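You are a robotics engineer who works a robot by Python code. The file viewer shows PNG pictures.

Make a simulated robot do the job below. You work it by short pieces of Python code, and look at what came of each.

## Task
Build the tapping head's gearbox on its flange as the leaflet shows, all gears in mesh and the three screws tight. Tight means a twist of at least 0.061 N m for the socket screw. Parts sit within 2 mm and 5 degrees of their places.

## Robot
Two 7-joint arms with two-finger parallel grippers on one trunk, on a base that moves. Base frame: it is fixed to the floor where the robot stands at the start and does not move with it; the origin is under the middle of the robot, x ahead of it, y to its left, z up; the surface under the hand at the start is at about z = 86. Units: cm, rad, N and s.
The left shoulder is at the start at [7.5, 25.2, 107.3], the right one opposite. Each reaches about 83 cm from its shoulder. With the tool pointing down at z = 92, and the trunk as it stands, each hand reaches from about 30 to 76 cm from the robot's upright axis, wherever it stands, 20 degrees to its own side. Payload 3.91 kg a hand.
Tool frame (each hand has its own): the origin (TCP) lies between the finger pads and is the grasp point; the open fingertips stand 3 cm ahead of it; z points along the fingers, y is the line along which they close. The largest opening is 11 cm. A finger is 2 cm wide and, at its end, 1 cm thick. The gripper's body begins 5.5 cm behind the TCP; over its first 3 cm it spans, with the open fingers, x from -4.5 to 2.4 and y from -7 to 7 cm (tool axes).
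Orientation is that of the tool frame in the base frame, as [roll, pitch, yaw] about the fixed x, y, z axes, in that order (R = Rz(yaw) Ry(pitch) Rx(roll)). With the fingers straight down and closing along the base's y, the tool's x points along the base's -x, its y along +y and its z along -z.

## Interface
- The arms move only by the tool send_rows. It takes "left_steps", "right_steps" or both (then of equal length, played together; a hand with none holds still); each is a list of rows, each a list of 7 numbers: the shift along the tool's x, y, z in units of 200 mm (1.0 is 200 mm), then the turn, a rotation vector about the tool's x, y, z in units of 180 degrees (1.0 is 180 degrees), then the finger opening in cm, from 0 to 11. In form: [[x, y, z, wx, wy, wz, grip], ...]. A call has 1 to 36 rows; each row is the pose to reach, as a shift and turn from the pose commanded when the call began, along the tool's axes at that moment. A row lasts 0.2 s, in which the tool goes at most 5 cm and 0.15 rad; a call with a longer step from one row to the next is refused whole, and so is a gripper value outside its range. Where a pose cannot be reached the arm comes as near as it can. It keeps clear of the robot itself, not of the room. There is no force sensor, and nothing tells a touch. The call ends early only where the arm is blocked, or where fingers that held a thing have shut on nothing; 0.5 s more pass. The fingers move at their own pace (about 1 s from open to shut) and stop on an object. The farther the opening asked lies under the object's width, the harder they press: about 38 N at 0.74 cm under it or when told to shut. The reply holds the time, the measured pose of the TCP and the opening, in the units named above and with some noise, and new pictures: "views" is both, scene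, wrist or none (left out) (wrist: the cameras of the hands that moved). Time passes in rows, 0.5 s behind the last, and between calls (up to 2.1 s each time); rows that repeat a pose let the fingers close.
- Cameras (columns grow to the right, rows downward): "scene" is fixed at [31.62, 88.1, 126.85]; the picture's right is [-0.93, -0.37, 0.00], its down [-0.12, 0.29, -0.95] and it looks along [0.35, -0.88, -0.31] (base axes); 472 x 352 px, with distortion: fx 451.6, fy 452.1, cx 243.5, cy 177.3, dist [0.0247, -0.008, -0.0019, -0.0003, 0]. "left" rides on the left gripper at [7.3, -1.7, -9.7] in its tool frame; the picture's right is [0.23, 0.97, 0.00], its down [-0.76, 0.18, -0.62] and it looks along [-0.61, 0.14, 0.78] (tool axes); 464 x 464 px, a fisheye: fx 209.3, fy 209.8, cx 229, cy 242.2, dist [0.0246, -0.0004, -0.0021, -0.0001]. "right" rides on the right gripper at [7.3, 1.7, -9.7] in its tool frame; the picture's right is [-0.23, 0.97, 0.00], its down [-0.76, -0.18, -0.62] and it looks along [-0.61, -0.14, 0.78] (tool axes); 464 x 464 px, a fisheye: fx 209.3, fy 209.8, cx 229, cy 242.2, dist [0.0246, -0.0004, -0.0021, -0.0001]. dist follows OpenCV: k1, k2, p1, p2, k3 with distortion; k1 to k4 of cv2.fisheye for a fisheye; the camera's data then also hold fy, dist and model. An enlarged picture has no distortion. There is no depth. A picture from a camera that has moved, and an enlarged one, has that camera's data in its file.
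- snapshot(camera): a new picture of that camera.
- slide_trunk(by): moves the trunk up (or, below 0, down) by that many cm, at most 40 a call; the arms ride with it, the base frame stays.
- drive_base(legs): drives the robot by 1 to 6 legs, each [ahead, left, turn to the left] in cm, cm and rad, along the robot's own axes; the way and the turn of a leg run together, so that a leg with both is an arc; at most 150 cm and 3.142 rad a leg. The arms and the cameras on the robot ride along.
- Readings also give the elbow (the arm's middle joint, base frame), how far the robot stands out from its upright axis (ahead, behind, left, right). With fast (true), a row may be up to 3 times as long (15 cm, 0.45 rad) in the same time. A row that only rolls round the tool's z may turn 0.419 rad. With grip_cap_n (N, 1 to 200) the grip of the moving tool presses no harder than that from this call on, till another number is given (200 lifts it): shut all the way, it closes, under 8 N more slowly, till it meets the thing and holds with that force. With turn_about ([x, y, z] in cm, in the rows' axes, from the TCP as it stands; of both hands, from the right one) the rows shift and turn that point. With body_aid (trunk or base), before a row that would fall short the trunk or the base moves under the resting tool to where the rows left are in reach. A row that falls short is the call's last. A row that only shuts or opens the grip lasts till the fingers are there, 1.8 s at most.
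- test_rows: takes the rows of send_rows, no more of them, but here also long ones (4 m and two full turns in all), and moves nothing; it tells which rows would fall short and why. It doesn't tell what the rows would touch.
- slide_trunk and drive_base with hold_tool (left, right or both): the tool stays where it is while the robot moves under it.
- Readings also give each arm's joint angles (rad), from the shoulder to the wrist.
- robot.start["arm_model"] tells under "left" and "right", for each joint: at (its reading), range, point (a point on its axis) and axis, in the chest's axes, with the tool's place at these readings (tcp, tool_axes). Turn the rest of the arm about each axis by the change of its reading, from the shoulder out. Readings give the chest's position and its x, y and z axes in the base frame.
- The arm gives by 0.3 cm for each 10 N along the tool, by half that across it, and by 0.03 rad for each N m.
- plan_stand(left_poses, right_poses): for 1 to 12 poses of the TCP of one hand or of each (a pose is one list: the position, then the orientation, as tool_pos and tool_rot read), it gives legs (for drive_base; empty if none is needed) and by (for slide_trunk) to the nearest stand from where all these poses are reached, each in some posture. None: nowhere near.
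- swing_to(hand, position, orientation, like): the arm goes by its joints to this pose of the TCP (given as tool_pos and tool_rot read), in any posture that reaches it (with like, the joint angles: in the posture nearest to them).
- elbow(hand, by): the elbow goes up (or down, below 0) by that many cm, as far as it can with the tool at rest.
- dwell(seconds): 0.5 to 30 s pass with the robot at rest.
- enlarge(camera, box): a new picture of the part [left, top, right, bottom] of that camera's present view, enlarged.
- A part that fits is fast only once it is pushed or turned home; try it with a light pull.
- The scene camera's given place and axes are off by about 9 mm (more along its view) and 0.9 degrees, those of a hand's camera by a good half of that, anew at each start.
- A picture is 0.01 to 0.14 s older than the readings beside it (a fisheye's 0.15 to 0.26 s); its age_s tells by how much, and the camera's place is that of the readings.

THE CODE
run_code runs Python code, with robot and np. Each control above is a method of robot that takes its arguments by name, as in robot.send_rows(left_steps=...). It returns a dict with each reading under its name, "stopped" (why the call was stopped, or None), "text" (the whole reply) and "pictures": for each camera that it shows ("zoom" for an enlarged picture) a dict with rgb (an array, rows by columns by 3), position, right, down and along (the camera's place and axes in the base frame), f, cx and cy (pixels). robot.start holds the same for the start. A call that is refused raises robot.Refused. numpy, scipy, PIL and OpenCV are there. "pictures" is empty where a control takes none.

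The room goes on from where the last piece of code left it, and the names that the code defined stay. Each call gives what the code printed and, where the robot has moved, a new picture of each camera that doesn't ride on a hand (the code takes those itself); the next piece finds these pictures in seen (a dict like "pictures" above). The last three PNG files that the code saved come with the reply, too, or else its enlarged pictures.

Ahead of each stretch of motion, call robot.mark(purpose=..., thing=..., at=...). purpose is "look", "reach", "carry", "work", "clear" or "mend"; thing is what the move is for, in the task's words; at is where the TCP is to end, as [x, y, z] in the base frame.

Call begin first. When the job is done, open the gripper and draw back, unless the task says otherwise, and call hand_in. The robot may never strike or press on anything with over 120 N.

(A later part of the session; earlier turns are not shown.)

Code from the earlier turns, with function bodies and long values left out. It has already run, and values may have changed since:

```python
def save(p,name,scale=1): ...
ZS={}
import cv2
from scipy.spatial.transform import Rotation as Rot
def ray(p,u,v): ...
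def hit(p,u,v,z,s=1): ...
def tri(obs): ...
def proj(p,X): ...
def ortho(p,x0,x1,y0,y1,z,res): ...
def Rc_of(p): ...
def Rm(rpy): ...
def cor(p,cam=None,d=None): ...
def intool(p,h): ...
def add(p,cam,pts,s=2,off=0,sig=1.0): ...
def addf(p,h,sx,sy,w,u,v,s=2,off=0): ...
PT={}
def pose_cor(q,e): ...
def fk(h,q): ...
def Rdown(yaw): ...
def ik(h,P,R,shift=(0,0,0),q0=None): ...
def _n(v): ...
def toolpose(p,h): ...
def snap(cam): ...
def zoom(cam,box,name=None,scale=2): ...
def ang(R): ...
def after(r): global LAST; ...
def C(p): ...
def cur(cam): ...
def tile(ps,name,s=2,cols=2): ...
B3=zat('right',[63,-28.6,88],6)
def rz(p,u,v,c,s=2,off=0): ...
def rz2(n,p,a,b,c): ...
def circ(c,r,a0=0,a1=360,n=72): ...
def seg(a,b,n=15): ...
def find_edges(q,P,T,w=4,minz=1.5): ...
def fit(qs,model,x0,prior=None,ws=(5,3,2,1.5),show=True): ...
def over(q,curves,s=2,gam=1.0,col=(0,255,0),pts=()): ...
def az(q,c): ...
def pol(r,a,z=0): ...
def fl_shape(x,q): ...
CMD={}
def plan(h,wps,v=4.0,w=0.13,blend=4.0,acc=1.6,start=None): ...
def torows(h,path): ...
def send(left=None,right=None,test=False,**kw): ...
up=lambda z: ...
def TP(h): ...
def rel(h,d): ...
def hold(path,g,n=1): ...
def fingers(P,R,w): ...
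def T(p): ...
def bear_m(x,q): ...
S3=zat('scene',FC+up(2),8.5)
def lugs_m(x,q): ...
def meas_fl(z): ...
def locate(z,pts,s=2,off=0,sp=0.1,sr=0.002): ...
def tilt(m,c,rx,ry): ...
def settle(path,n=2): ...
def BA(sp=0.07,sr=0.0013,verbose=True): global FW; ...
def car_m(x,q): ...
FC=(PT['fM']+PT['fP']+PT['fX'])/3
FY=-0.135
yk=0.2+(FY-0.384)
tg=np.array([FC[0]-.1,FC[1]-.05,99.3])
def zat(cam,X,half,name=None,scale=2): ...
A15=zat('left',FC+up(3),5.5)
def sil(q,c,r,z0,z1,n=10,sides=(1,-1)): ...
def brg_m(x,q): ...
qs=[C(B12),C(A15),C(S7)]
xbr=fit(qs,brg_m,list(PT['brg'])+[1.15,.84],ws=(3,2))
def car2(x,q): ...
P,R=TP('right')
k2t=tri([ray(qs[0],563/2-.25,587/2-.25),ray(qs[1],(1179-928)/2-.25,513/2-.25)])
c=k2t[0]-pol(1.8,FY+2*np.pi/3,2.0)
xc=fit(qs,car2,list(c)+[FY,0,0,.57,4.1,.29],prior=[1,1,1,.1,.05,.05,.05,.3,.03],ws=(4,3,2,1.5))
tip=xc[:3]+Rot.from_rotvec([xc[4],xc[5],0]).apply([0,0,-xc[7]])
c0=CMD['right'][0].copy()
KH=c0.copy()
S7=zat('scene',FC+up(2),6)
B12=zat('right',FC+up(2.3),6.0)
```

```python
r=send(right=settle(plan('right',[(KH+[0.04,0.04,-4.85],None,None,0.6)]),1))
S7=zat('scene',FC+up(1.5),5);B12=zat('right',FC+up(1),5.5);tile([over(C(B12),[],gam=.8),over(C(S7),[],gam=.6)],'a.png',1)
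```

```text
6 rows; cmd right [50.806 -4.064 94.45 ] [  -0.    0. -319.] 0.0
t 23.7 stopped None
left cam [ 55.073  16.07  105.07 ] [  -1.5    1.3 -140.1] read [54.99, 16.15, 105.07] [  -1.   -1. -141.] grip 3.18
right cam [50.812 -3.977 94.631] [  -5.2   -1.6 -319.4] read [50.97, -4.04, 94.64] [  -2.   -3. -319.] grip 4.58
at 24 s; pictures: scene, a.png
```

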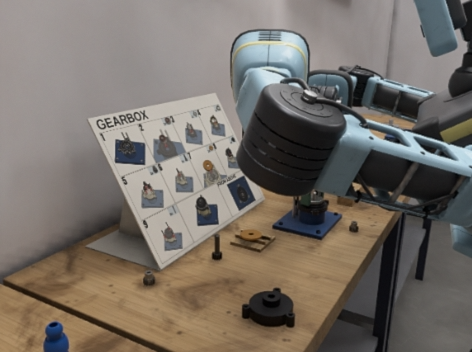

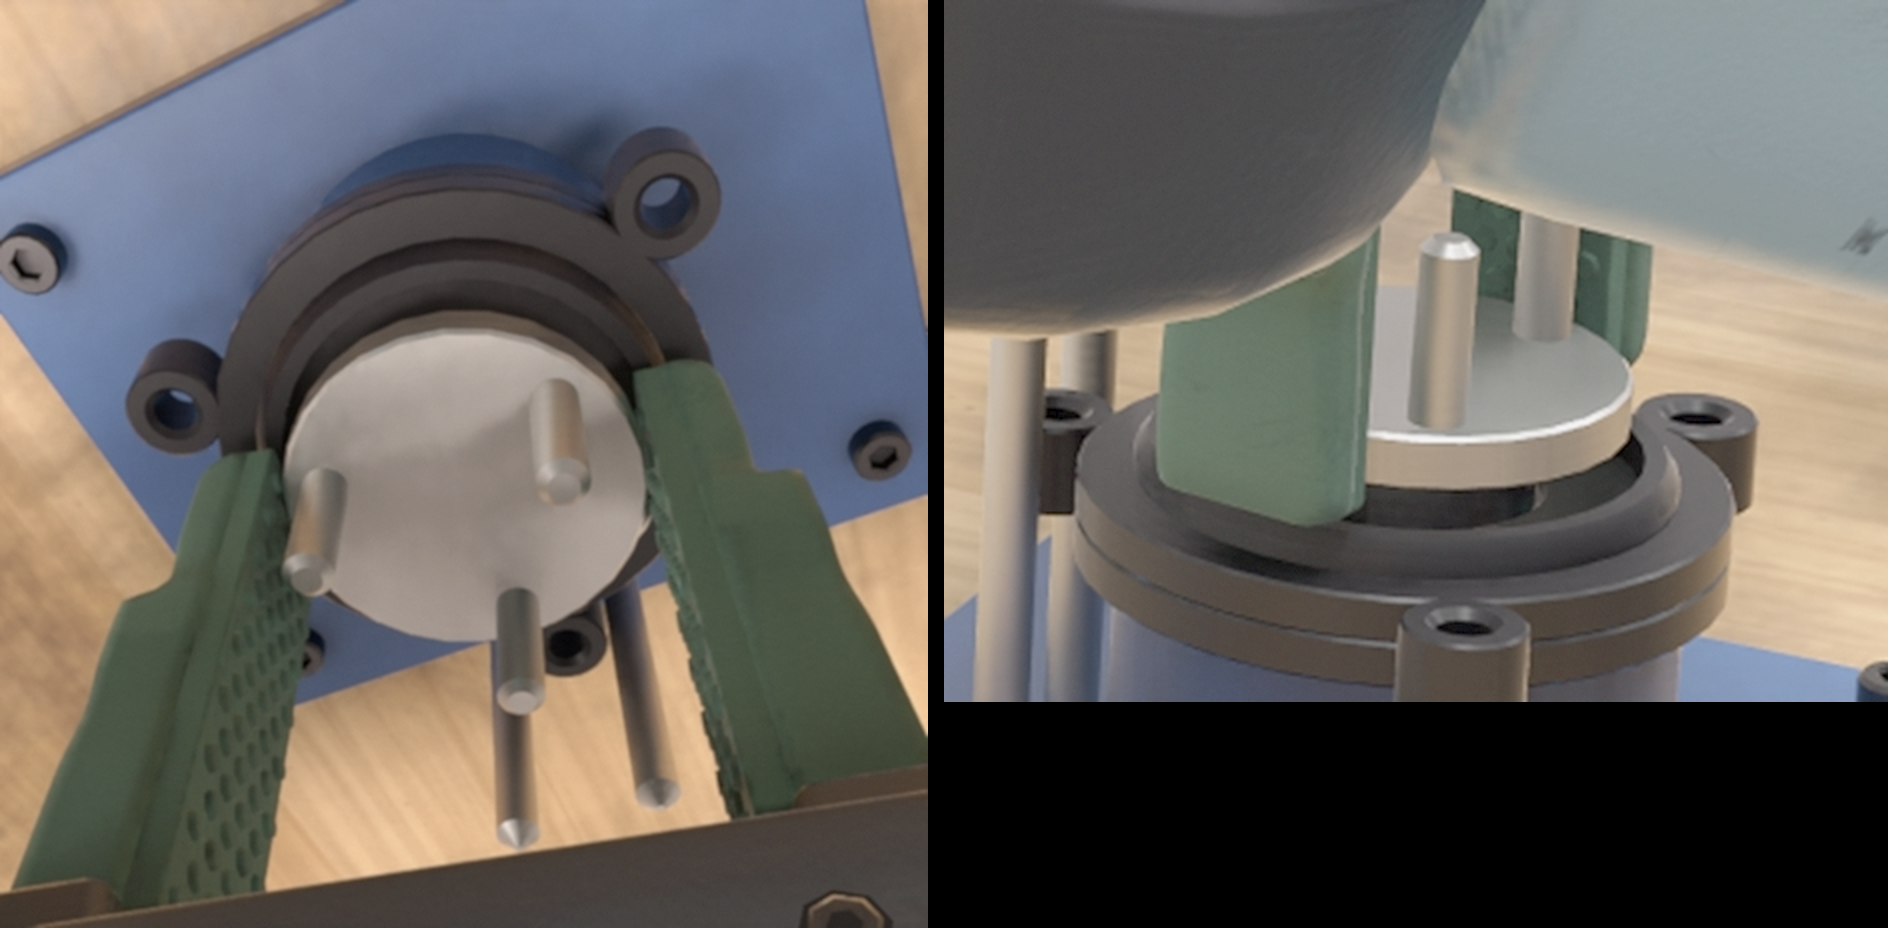

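```python
print('pin top before',rz(S7,1449,240,FC+pol(1.8,FY+2*np.pi/3),off=944))
add(B12,'right',dict(fM=(172,409),fP=(664,204),bMM=(28,263),bPP=(883,454),gM=(518,846),gP=(658,806)),sig=2)
RC=(PT['r1']+PT['r2']+PT['r3'])/3;RY=np.arctan2(*(PT['r1']-(PT['r2']+PT['r3'])/2)[1::-1]);print(RC,RY)
c0,R0_,_=CMD['right']
robot.mark(purpose='clear',thing='planet carrier',at=(c0+up(5)).tolist())
r=send(right=[(c0,R0_,5.8)])
robot.mark(purpose='reach',thing='ring gear',at=[RC[0],RC[1],89.8])
r=send(right=settle(plan('right',[(c0+up(3),None,6.2,2.5),(c0+up(6.5),None,7),([RC[0]-.1,RC[1]-.05,98],RY,8.4),([RC[0]-.1,RC[1]-.05,93],None,None,2.5)])))
B13=zat('right',RC,6);S8=zat('scene',FC+up(1.5),5);A16=zat('left',FC+up(1),6);tile([B13,A16],'a.png');save(S8,'b.png',2)
```

```text
pin top before (np.float64(0.03100177360135531), np.float64(94.24009881236495))
[ 63.132 -28.72   88.489] -0.2757392565939159
1 rows; cmd right [50.806 -4.064 94.45 ] [  -0.    0. -319.] 5.8
t 24.3 stopped None
left cam [ 55.076  16.071 105.081] [  -1.5    1.  -139.9] read [54.99, 16.15, 105.08] [  -1.   -1. -141.] grip 3.18
right cam [50.822 -3.987 94.631] [  -5.2   -1.6 -319.5] read [50.98, -4.05, 94.64] [  -2.   -3. -319.] grip 5.79
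15 rows; cmd right [ 63.032 -28.77   93.   ] [  -0.     0.  -275.7] 8.4
t 27.4 stopped None
left cam [ 55.076  16.071 105.092] [  -1.5    1.  -139.9] read [54.99, 16.14, 105.09] [  -1.   -1. -141.] grip 3.18
right cam [ 63.23  -28.722  93.03 ] [  -2.9   -1.5 -277.3] read [63.21, -28.69, 93.11] [  -3.   -0. -276.] grip 8.17
at 27 s; pictures: scene, a.png, b.png
```

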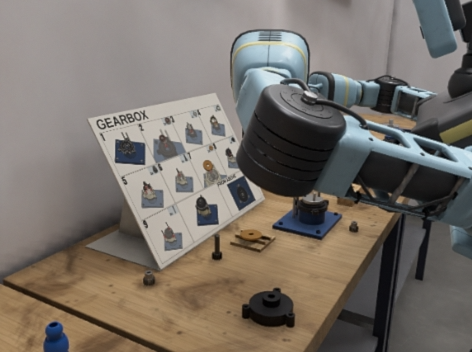

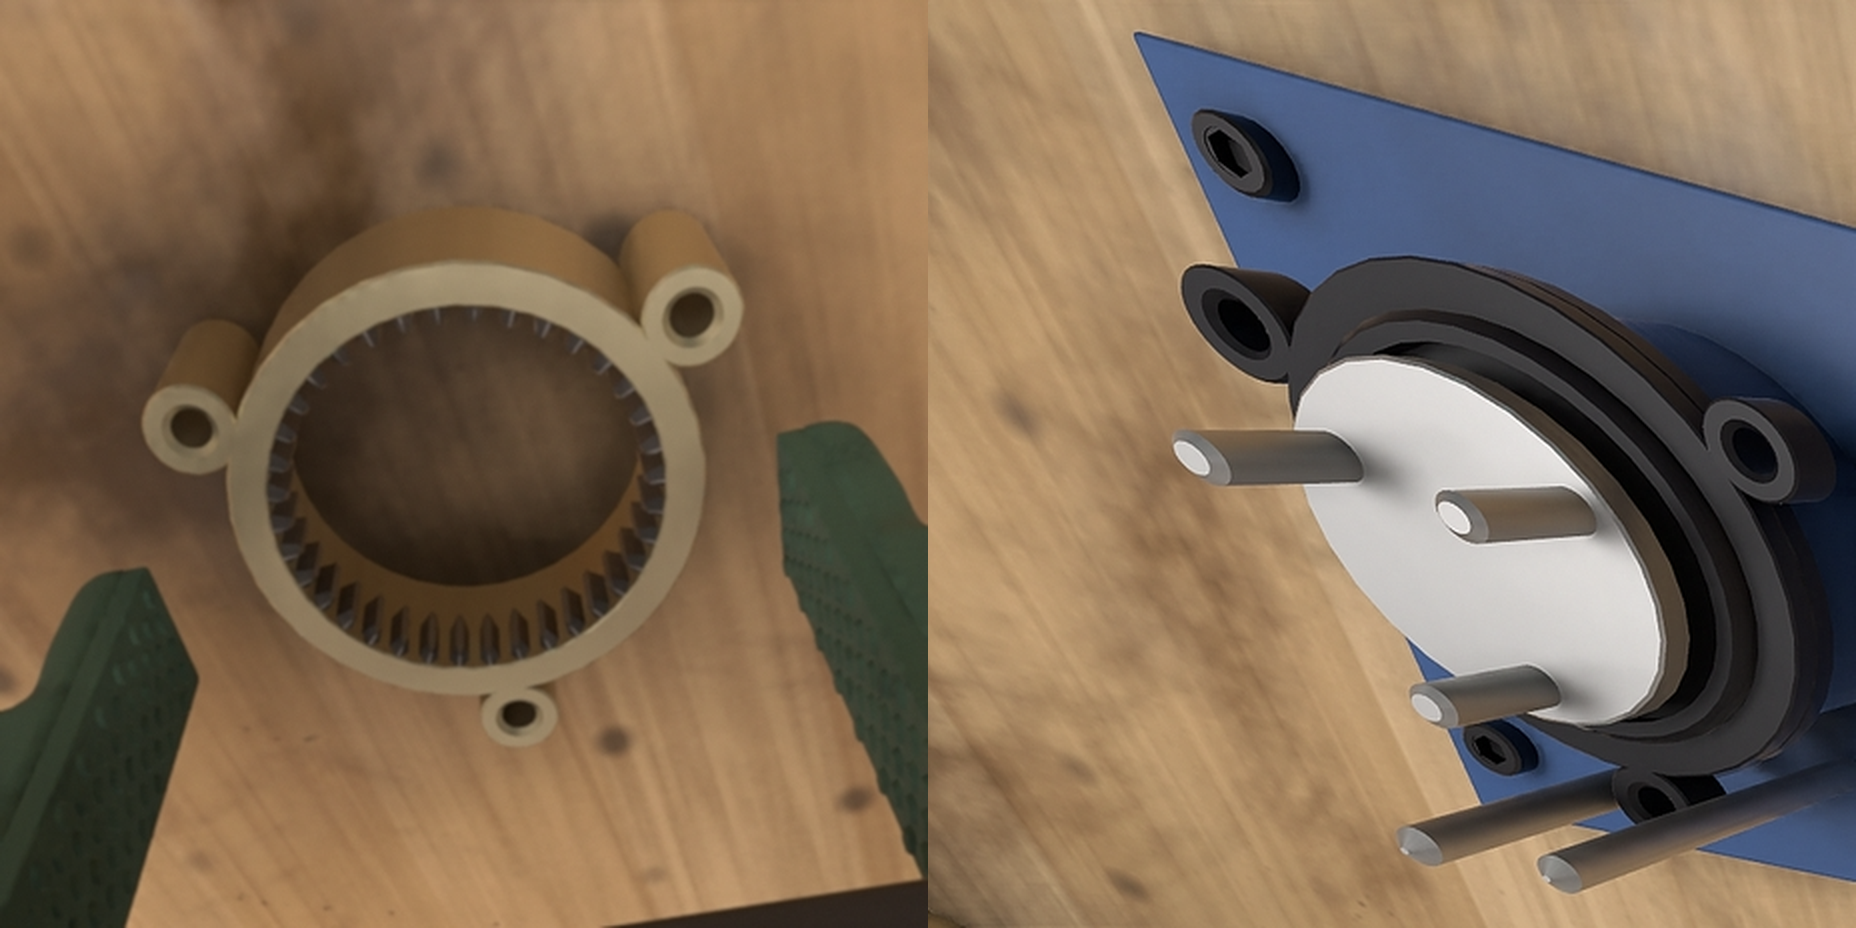

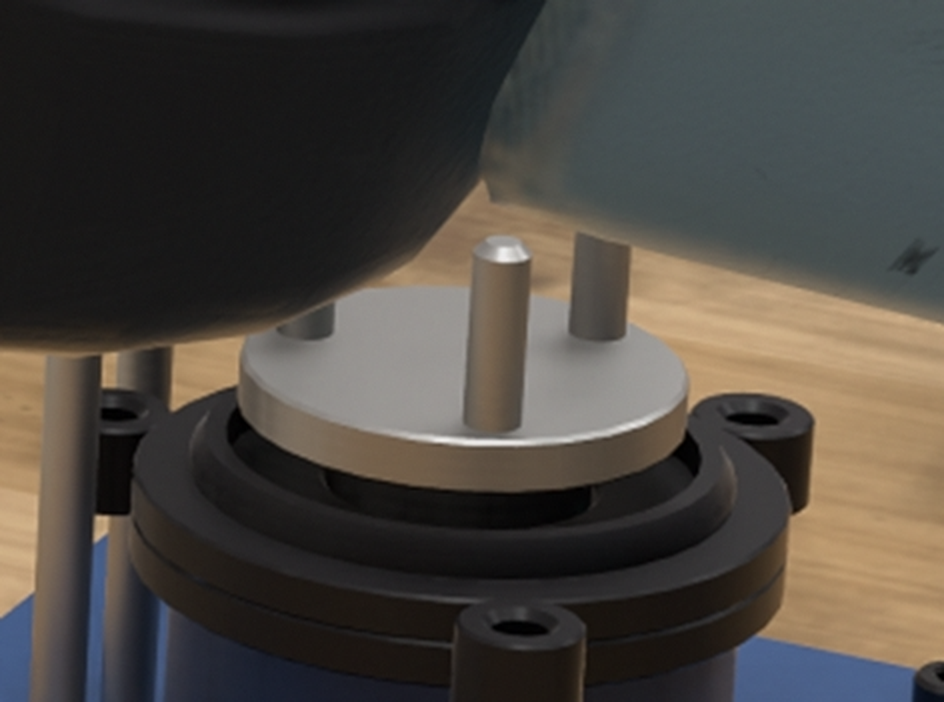

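```python
add(B13,'right',dict(r2=(188,428),r3=(692,314),r1=(519,716),t4=(614,740),t5=(854,798)))
add(A16,'left',dict(fM=(1237,323),fP=(1749,452),bMM=(1229,153),bPM=(1487,747),gM=(1404,851),gP=(1546,879)),off=928,sig=1.5)
BA(verbose=['r1','r2','r3','t4','fM'])
FC=(PT['fM']+PT['fP']+PT['fX'])/3;RC=(PT['r1']+PT['r2']+PT['r3'])/3
def ring_m(x,q):
    c=x[:3];a=az(q,c)
    m=[circ(c,x[6],a-85,a+85,50),circ(c,x[7],a+110,a+250,40)]
    for k in range(3):
        l=c+pol(4.009,x[3]+k*2*np.pi/3);b=az(q,l);m+=[circ(l,x[8],b-90,b+90,16)]
    return tilt(m,c,x[4],x[5])
def ring_m2(x,q):
    a=az(q,x[:3]);return ring_m(x,q)+([circ(x[:3]-up(x[9]),x[6],a+140,a+220,20)])+([circ(x[:3]-up(x[10]),x[7],a-40,a+40,20)] if q['cam']!='scene' else [])
qs=[C(B13),C(B3),C(ZS['ring']),C(S3)]
xr=fit(qs,ring_m2,list(RC)+[RY,0,0,3.42,2.89,.65,2.45,2.4],prior=[1,1,1,1,.01,.01,1,1,1,1,1],ws=(4,3,2))
P,R=TP('right');print('ring top in tool',R.T@(xr[:3]-P),ang(R))
def unwrap(q,c,r,z0,z1,a0,a1,ppd=8,ppc=160,Rr=np.eye(3),gam=1):
    A,Z=np.meshgrid(np.radians(np.arange(a0,a1,1/ppd)),np.arange(z1,z0,-1/ppc))
    X=np.stack([r*np.cos(A),r*np.sin(A),Z],-1)@Rr.T+c;uv=proj(q,X).astype(np.float32);im=cv2.remap(q['rgb'],uv[...,0],uv[...,1],cv2.INTER_CUBIC)
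    im=(255*(im/255.)**gam).astype(np.uint8)
    for a in range(int(np.ceil(a0/10))*10,int(a1),10):
        u=int((a-a0)*ppd);cv2.line(im,(u,0),(u,12),(0,255,0),1);cv2.putText(im,str(a),(u+2,24),0,.35,(0,255,0),1)
    return im
Rz=lambda a:Rot.from_rotvec([0,0,a]).as_matrix()
tile([over(qs[0],ring_m2(xr,qs[0])),unwrap(qs[0],xr[:3],2.6,-2.5,.3,-55,55,Rr=Rz(xr[3]),gam=.7)],'a.png',1)
xcs=fit([C(A16),C(S8)],lambda x,q:[circ(x[:3],2.296,-130,-60,30)]+[circ(x[:3]+pol(1.8,x[3]+k*2*np.pi/3,1.997),.179,n=16) for k in ((0,1,2) if q['cam']=='left' else (1,))]+sil(q,x[:3],2.33,-.45,-.1),list(FC+up(1.3))+[FY],ws=(4,3,2));print('carrier top rel flange',xcs[:3]-FC)
```

```text
left [ 0.457 -0.084  0.887] [-2.056 -0.449 12.777] sd [0.021 0.03  0.05 ] [1.539 1.322 0.965]
right [-0.143 -0.035 -0.515] [-7.377  2.231  1.078] sd [0.025 0.036 0.053] [1.844 1.407 1.085]
scene [ 0.173 -0.266 -2.324] [ 4.379  7.636 -9.593] sd [0.116 0.132 0.156] [1.275 1.062 1.066]
finger [0.974 3.    0.087] rms 0.6118504329132123
fM [48.398 -7.193 90.878] [0.036 0.028 0.064]
r1 [ 66.991 -29.785  88.481] [0.062 0.053 0.077]
r2 [ 60.227 -31.475  88.481] [0.053 0.053 0.076]
r3 [ 62.126 -24.802  88.485] [0.052 0.044 0.075]
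t4 [ 70.392 -29.261  85.867] [0.078 0.06  0.074]
big right 0 plB [2.538 1.601]
finger res [-0.2 -0.2 -0.2 -0.9 -0.5  0.3  0.1 -0.  -0.3  0.3  0.2 -0.2  0.7 -1.4 -0.1  3.6  1.9  1.7 -1.1 -0.  -0.7 -1.4  0.1 -0.2 -0.5  0.1 -0.  -0.6 -0.4
  0.2  1.2  0.1]
fit [ 63.137 -28.695  88.491  -0.276   0.002  -0.001   3.417   2.896   0.633   2.619   2.476] n 658 med px 0.27
ring top in tool [0.08  0.028 4.513] [-0.003 -0.001 -0.277]
fit [50.93  -4.076 92.193 -0.13 ] n 150 med px 0.17
carrier top rel flange [ 0.071 -0.045  1.307]
at 27 s; pictures: a.png
```

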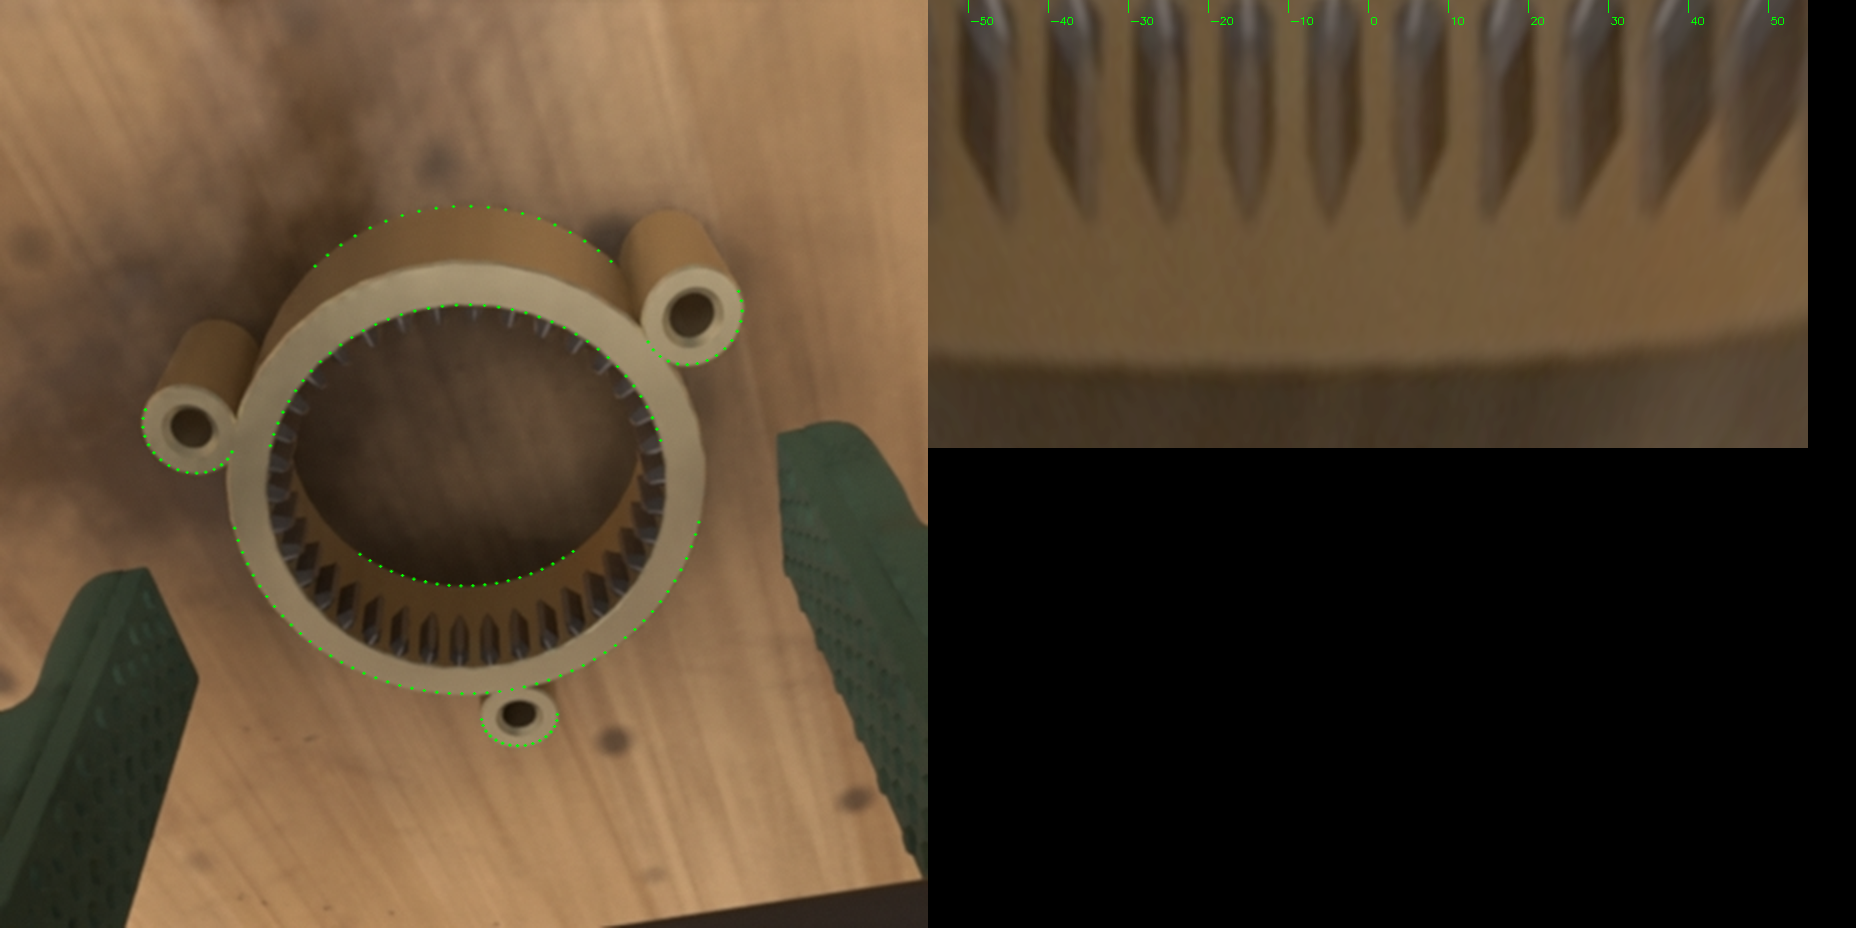

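```python
tg=rel('right',[0.05,0.03,3.31])
robot.mark(purpose='reach',thing='ring gear',at=tg.tolist())
r=send(right=hold(settle(plan('right',[(tg,None,8.0,2.0)]),1),0.0),grip_cap_n=35)
assert 6.4<r['right_grip_width']<7.0
robot.mark(purpose='carry',thing='ring gear',at=[FC[0],FC[1],94.7])
c0=CMD['right'][0];tg=np.array([FC[0]-.13,FC[1]-.04,99.0])
r=send(right=settle(plan('right',[(c0+up(5),None,None),(c0*.4+tg*.6+up(5.2),None,None),(tg+up(1.5),FY,None),(tg,None,None,1.5)])))
B14=zat('right',FC+up(4.5),6.5);A17=zat('left',FC+up(3.5),7.5);tile([B14,A17],'a.png')
```

```text
5 rows; cmd right [ 62.992 -28.727  89.69 ] [  -0.     0.  -275.7] 0.0
t 29.3 stopped None
left cam [ 55.075  16.07  105.081] [  -1.5    1.1 -140. ] read [54.99, 16.15, 105.08] [  -1.   -1. -141.] grip 3.18
right cam [ 62.976 -28.693  89.818] [  -2.9    0.4 -276. ] read [63.05, -28.76, 89.76] [  -3.   -0. -276.] grip 6.84
14 rows; cmd right [50.729 -4.071 99.   ] [  -0.    0. -135.] 0.0
t 32.2 stopped None
left cam [ 55.084  16.069 105.08 ] [  -1.5    1.3 -140.1] read [55.0, 16.14, 105.07] [  -1.   -1. -141.] grip 3.18
right cam [50.783 -3.898 99.16 ] [   2.5    4.7 -137.1] read [50.87, -3.94, 99.11] [   1.    4. -139.] grip 6.84
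at 32 s; pictures: scene, a.png
```

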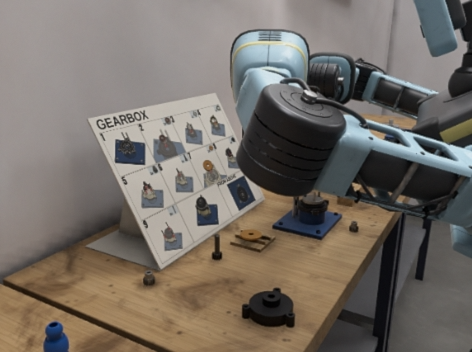

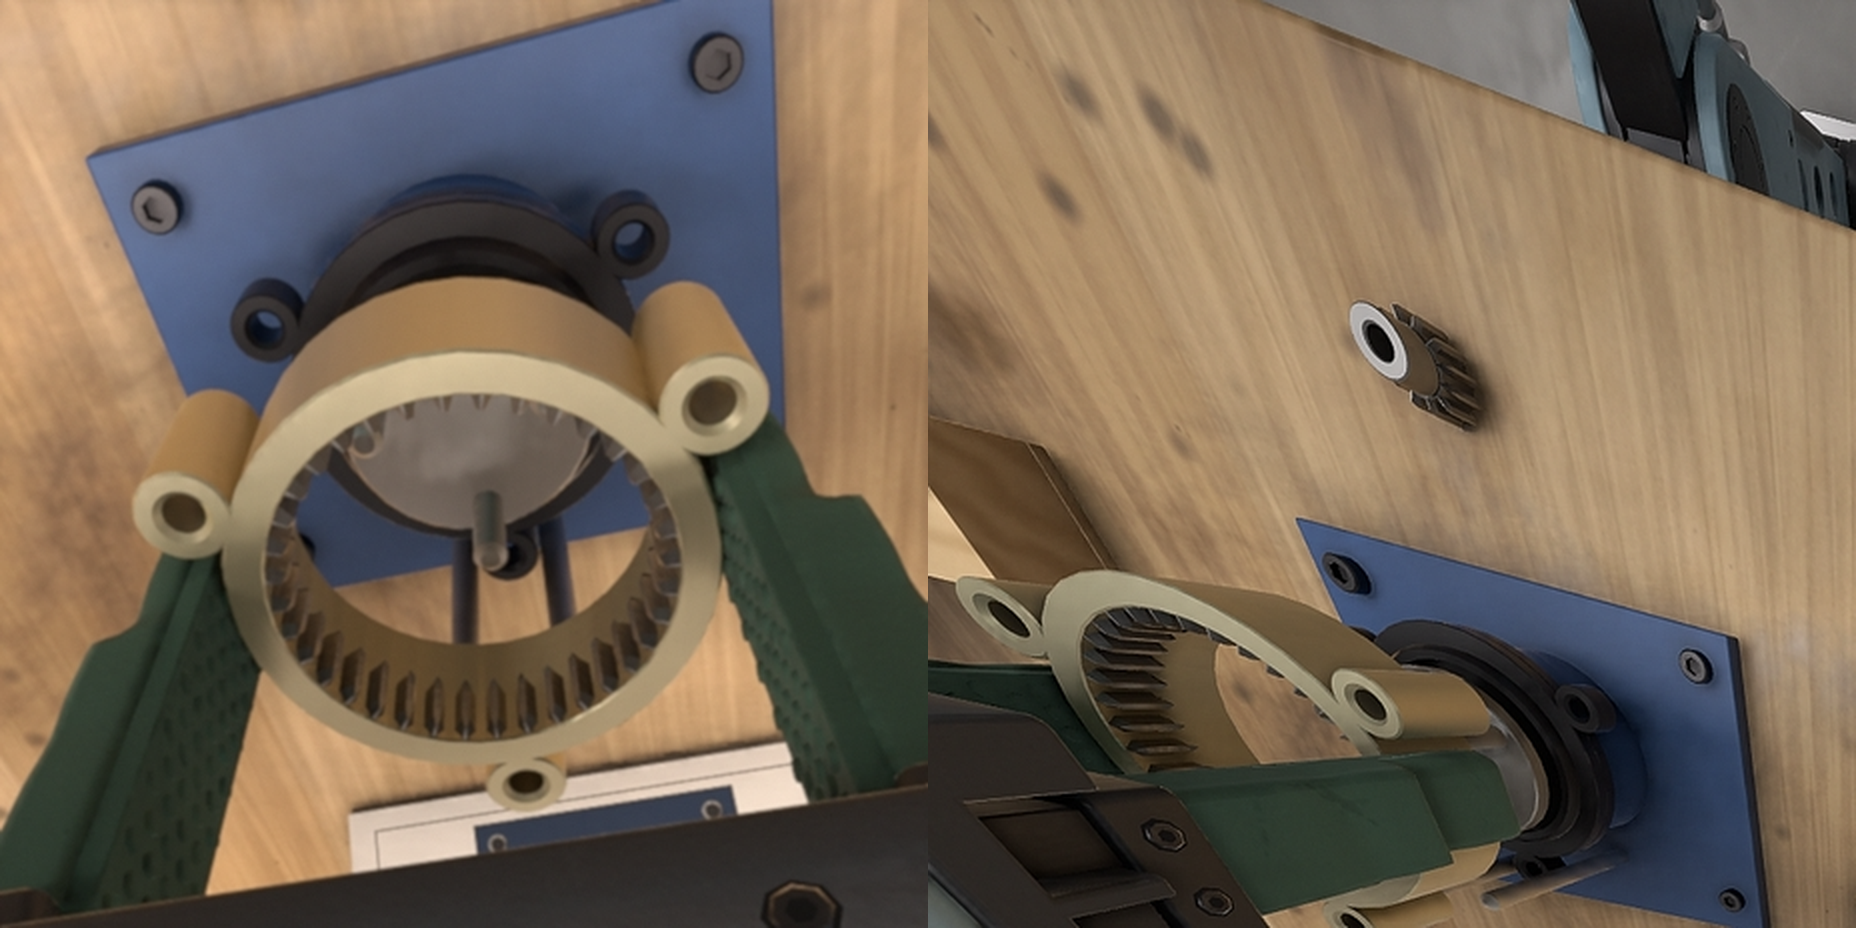

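```python
locate(B14,dict(fM=(264,327),fP=(632,242),bMM=(154,210),bMP=(718,63)))
locate(A17,dict(plA=(1379,341),bMM=(1340,573),bMP=(1692,666),bPP=(1729,901),fP=(1576,707)),off=928)
qs=[C(B14),C(A17)];P,R=TP('right')
l2=tri([ray(qs[0],180/2-.25,515/2-.25),ray(qs[1],(1004-928)/2-.25,617/2-.25)]);l3=tri([ray(qs[0],713/2-.25,405/2-.25),ray(qs[1],(1367-928)/2-.25,704/2-.25)]);print(l2,l3)
c=(l2[0]+l3[0])/2+pol(2.0045,FY)
def ring_h(x,q):
    a=az(q,x[:3]);m=ring_m(x,q)
    if q['cam']=='right': m+=tilt([circ(x[:3]-up(2.62),3.417,a+140,a+220,20),circ(x[:3]-up(2.476),2.896,a-40,a+40,20)],x[:3],x[4],x[5])
    return m
RFIX=[1,1,1,1,.03,.03,1e-5,1e-5,1e-5]
x1=fit(qs,ring_h,list(c)+[FY,0,0]+list(xr[6:9]),prior=RFIX,ws=(4,3,2))
print('ring top - FC',x1[:3]-FC,'tool',P,ang(R)*1000,'in tool',R.T@(x1[:3]-P))
print('flange yaw',np.arctan2(*(PT['fX']-(PT['fM']+PT['fP'])/2)[1::-1]),np.arctan2(*(PT['fP']-PT['fM'])[1::-1])-np.pi/2,'pins',np.arctan2(*((PT['gM']+PT['gP'])/2-FC)[1::-1]))
tile([over(q,ring_h(x1,q)) for q in qs],'a.png',1)
```

```text
locate [ 0.003 -0.068 -0.089] [-0.518 -0.148 -0.217] res [-0.1  0.4 -0.1 -0.5  0.3 -0.3 -0.2  0.4]
locate [0.005 0.018 0.037] [-0.673  0.032 -0.848] res [ 0.2  0.2 -0.4 -0.4  0.1 -0.   0.2  0.1  0.   0.2]
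(array([48.315, -7.147, 97.931]), [0.006, 0.006]) (array([49.286, -0.278, 97.96 ]), [0.0, 0.0])
fit [50.791 -3.972 97.971 -0.14   0.005  0.007  3.417  2.896  0.633] n 247 med px 0.18
ring top - FC [-0.069  0.059  7.085] tool [50.787 -3.973 99.074] [   1.954    4.594 -137.307] in tool [-0.009  0.     1.103]
flange yaw -0.1372822731429175 -0.13905716427414916 pins -0.13198564546481853
at 32 s; pictures: a.png
```

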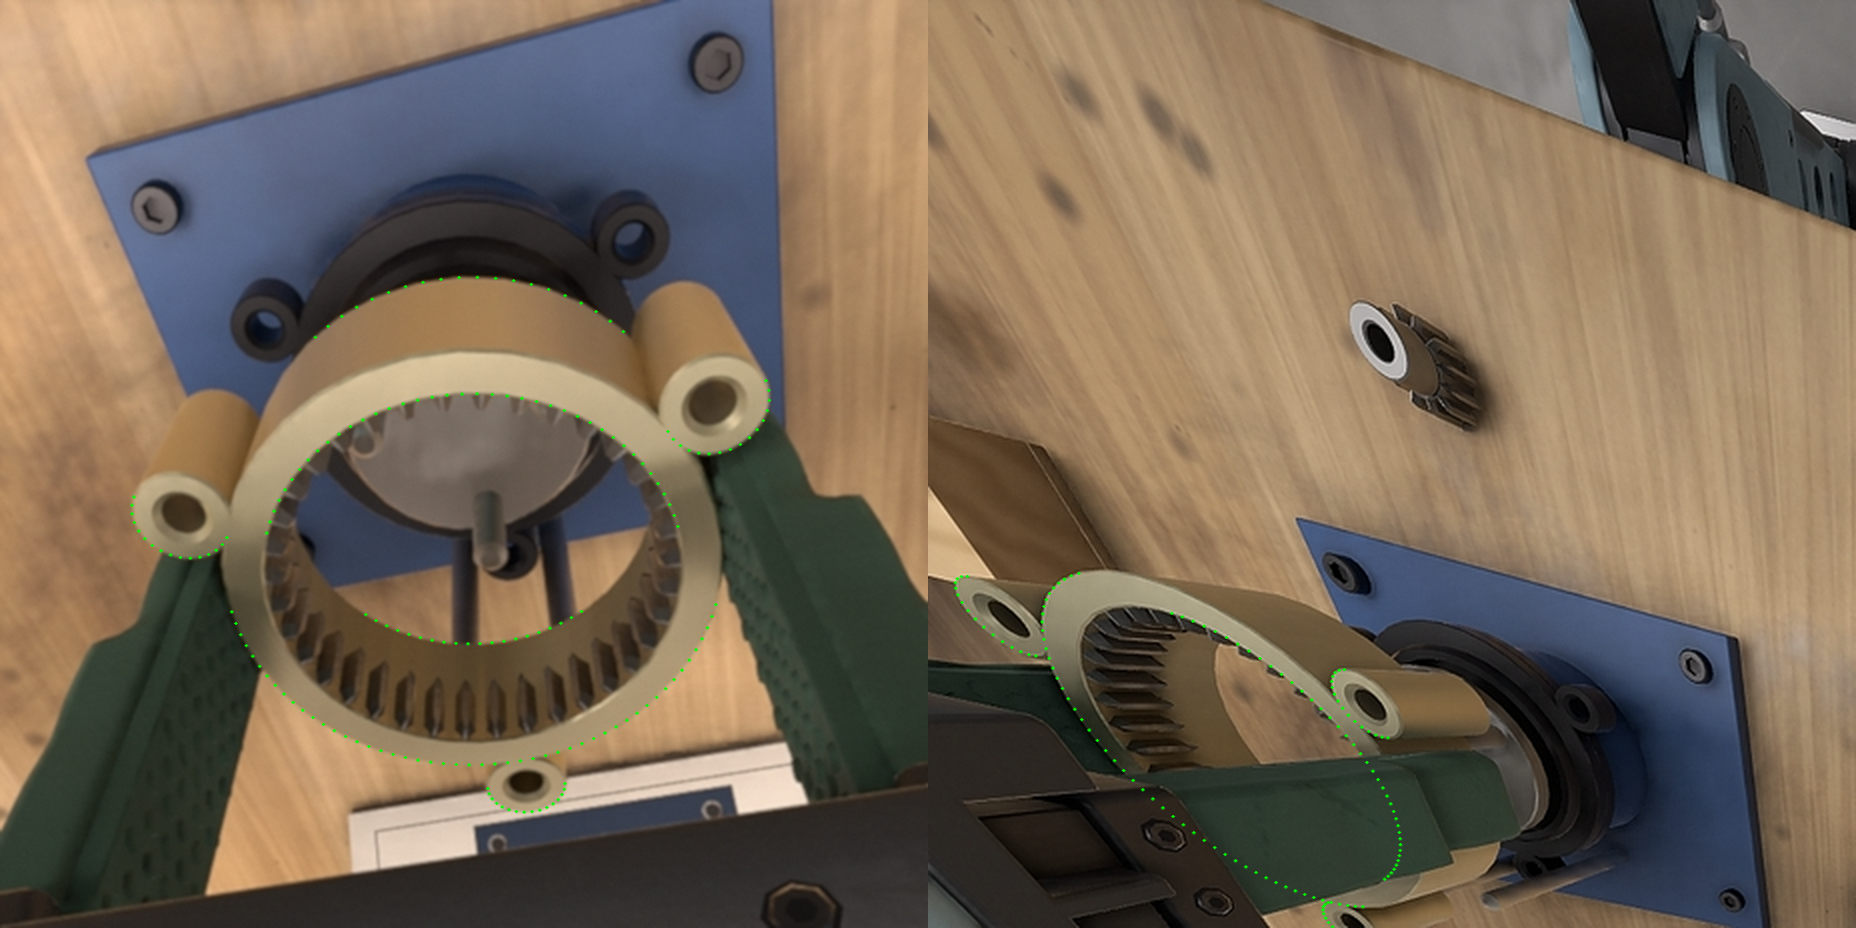

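```python
c0=CMD['right'][0].copy();d=np.array([0.075,-0.07,0])
r=send(right=settle(plan('right',[(c0+d+up(-.6),FY+.004,None,0.5),(c0+d+up(-1.3),None,None,.45),(c0+d+up(-3.7),None,None,.8),(c0+d+up(-4.56),None,None,.3)]),2))
B14=zat('right',FC+up(1.5),6);S8=zat('scene',FC+up(1.5),5.5);A17=zat('left',FC+up(1.5),5.5);tile([B14,A17],'a.png');save(S8,'b.png',2)
```

```text
11 rows; cmd right [50.804 -4.141 94.44 ] [  -0.    0. -131.] 0.0
t 34.5 stopped None
left cam [ 55.055  16.08  105.081] [  -1.5    1.1 -140. ] read [54.97, 16.15, 105.08] [  -1.   -1. -141.] grip 3.18
right cam [50.921 -3.961 94.757] [  -2.    -0.2 -137. ] read [50.91, -4.0, 94.7] [  -1.   -1. -137.] grip 6.84
at 35 s; pictures: scene, a.png, b.png
```

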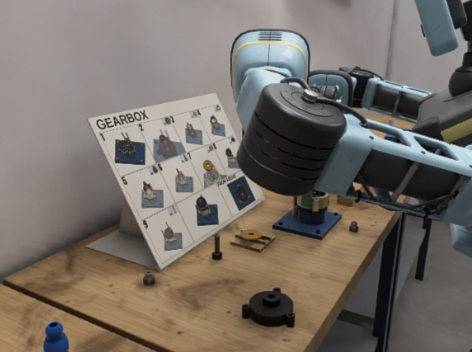

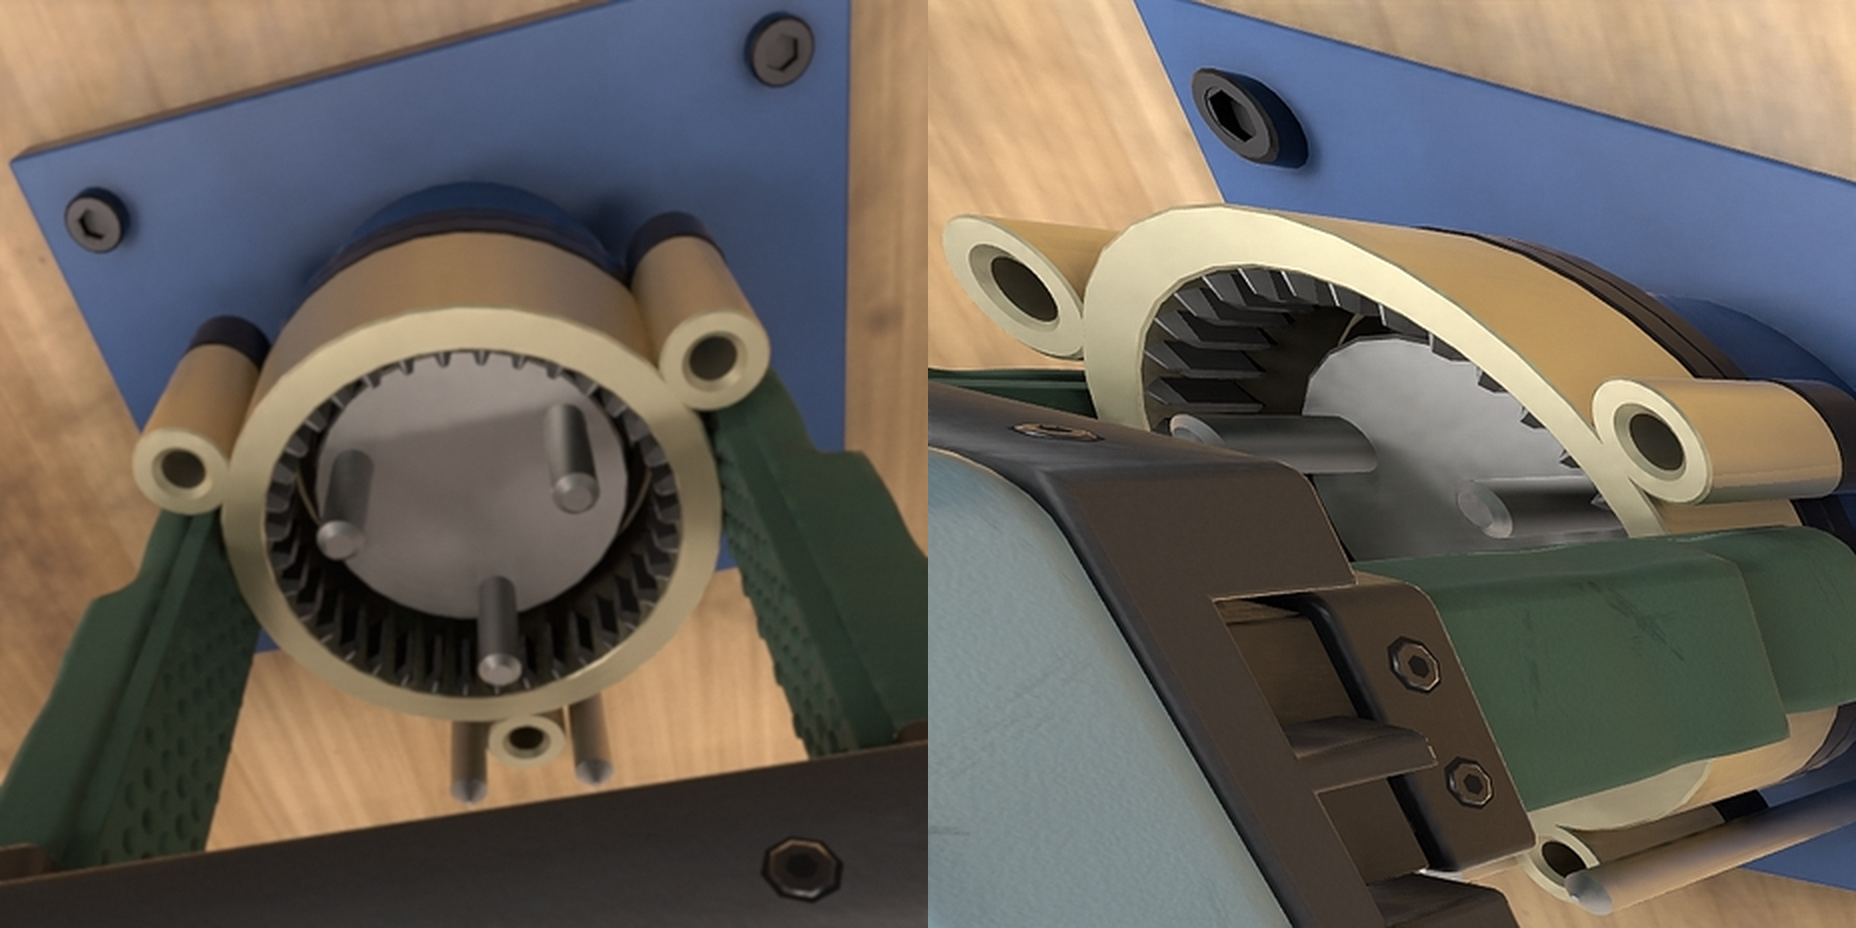

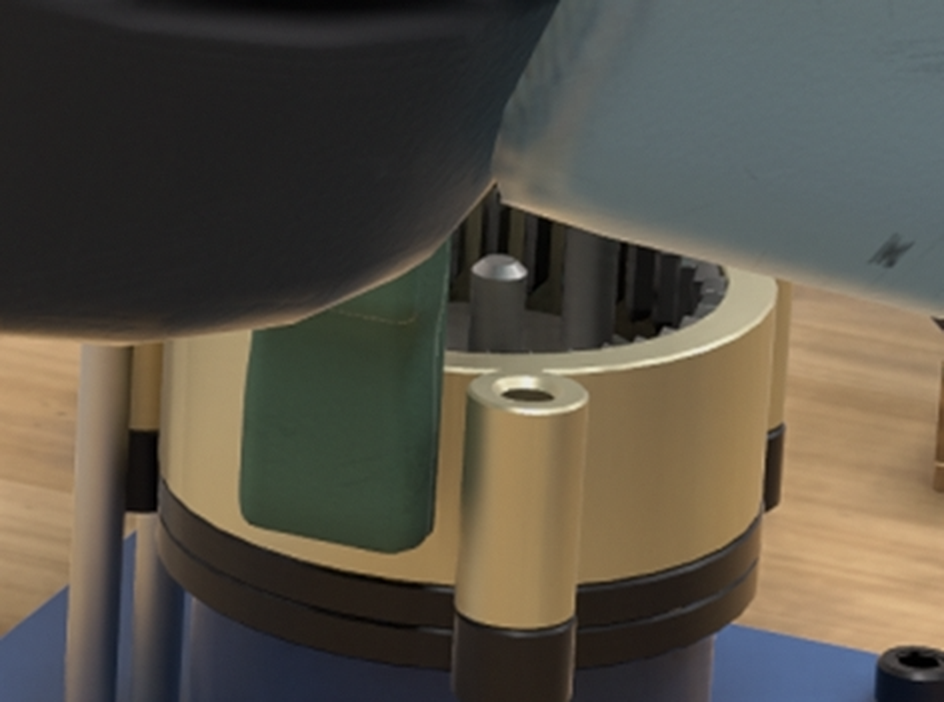

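```python
c0,R0_,_=CMD['right'];PA=PT['plA']
robot.mark(purpose='clear',thing='ring gear',at=(c0+up(5)).tolist())
r=send(right=[(c0,R0_,8.0)])
pr=settle(plan('right',[(c0+up(3.3),None,8.0,2.5),(c0+up(5.5),None,8),([PA[0]-.1,PA[1]-.08,98.5],FY,4.0),([PA[0]-.1,PA[1]-.08,92.6],None,2.6,2.5)]))
t=send(right=pr,test=True);assert 'every row' in t
robot.mark(purpose='reach',thing='planet gear',at=[PA[0],PA[1],90.4])
r=send(right=pr)
B15=zat('right',PA-up(.7),2.6);A18=zat('left',FC+up(2),6);tile([over(C(B15),[],gam=.8),A18['rgb'].repeat(2,0).repeat(2,1)],'a.png',1);save(cur('right'),'b.png',1.5)
```

```text
1 rows; cmd right [50.804 -4.141 94.44 ] [  -0.    0. -131.] 8.0
t 35.1 stopped None
left cam [ 55.045  16.08  105.091] [  -1.5    1.1 -140. ] read [54.96, 16.15, 105.09] [  -1.   -1. -141.] grip 3.18
right cam [50.929 -4.074 94.479] [  -4.1    0.3 -136.1] read [50.86, -3.98, 94.43] [  -1.   -1. -137.] grip 7.95
11 rows: every row is in reach
11 rows; cmd right [41.252 -3.999 92.6  ] [  -0.    0. -135.] 2.6
t 37.4 stopped None
left cam [ 55.034  16.07  105.09 ] [  -1.5    1.2 -140.1] read [55.01, 16.01, 105.1] [  -1.   -1. -141.] grip 3.18
right cam [41.287 -3.879 92.641] [   3.5   -1.4 -135.8] read [41.33, -3.98, 92.65] [   3.   -0. -137.] grip 2.71
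at 37 s; pictures: scene, a.png, b.png
```

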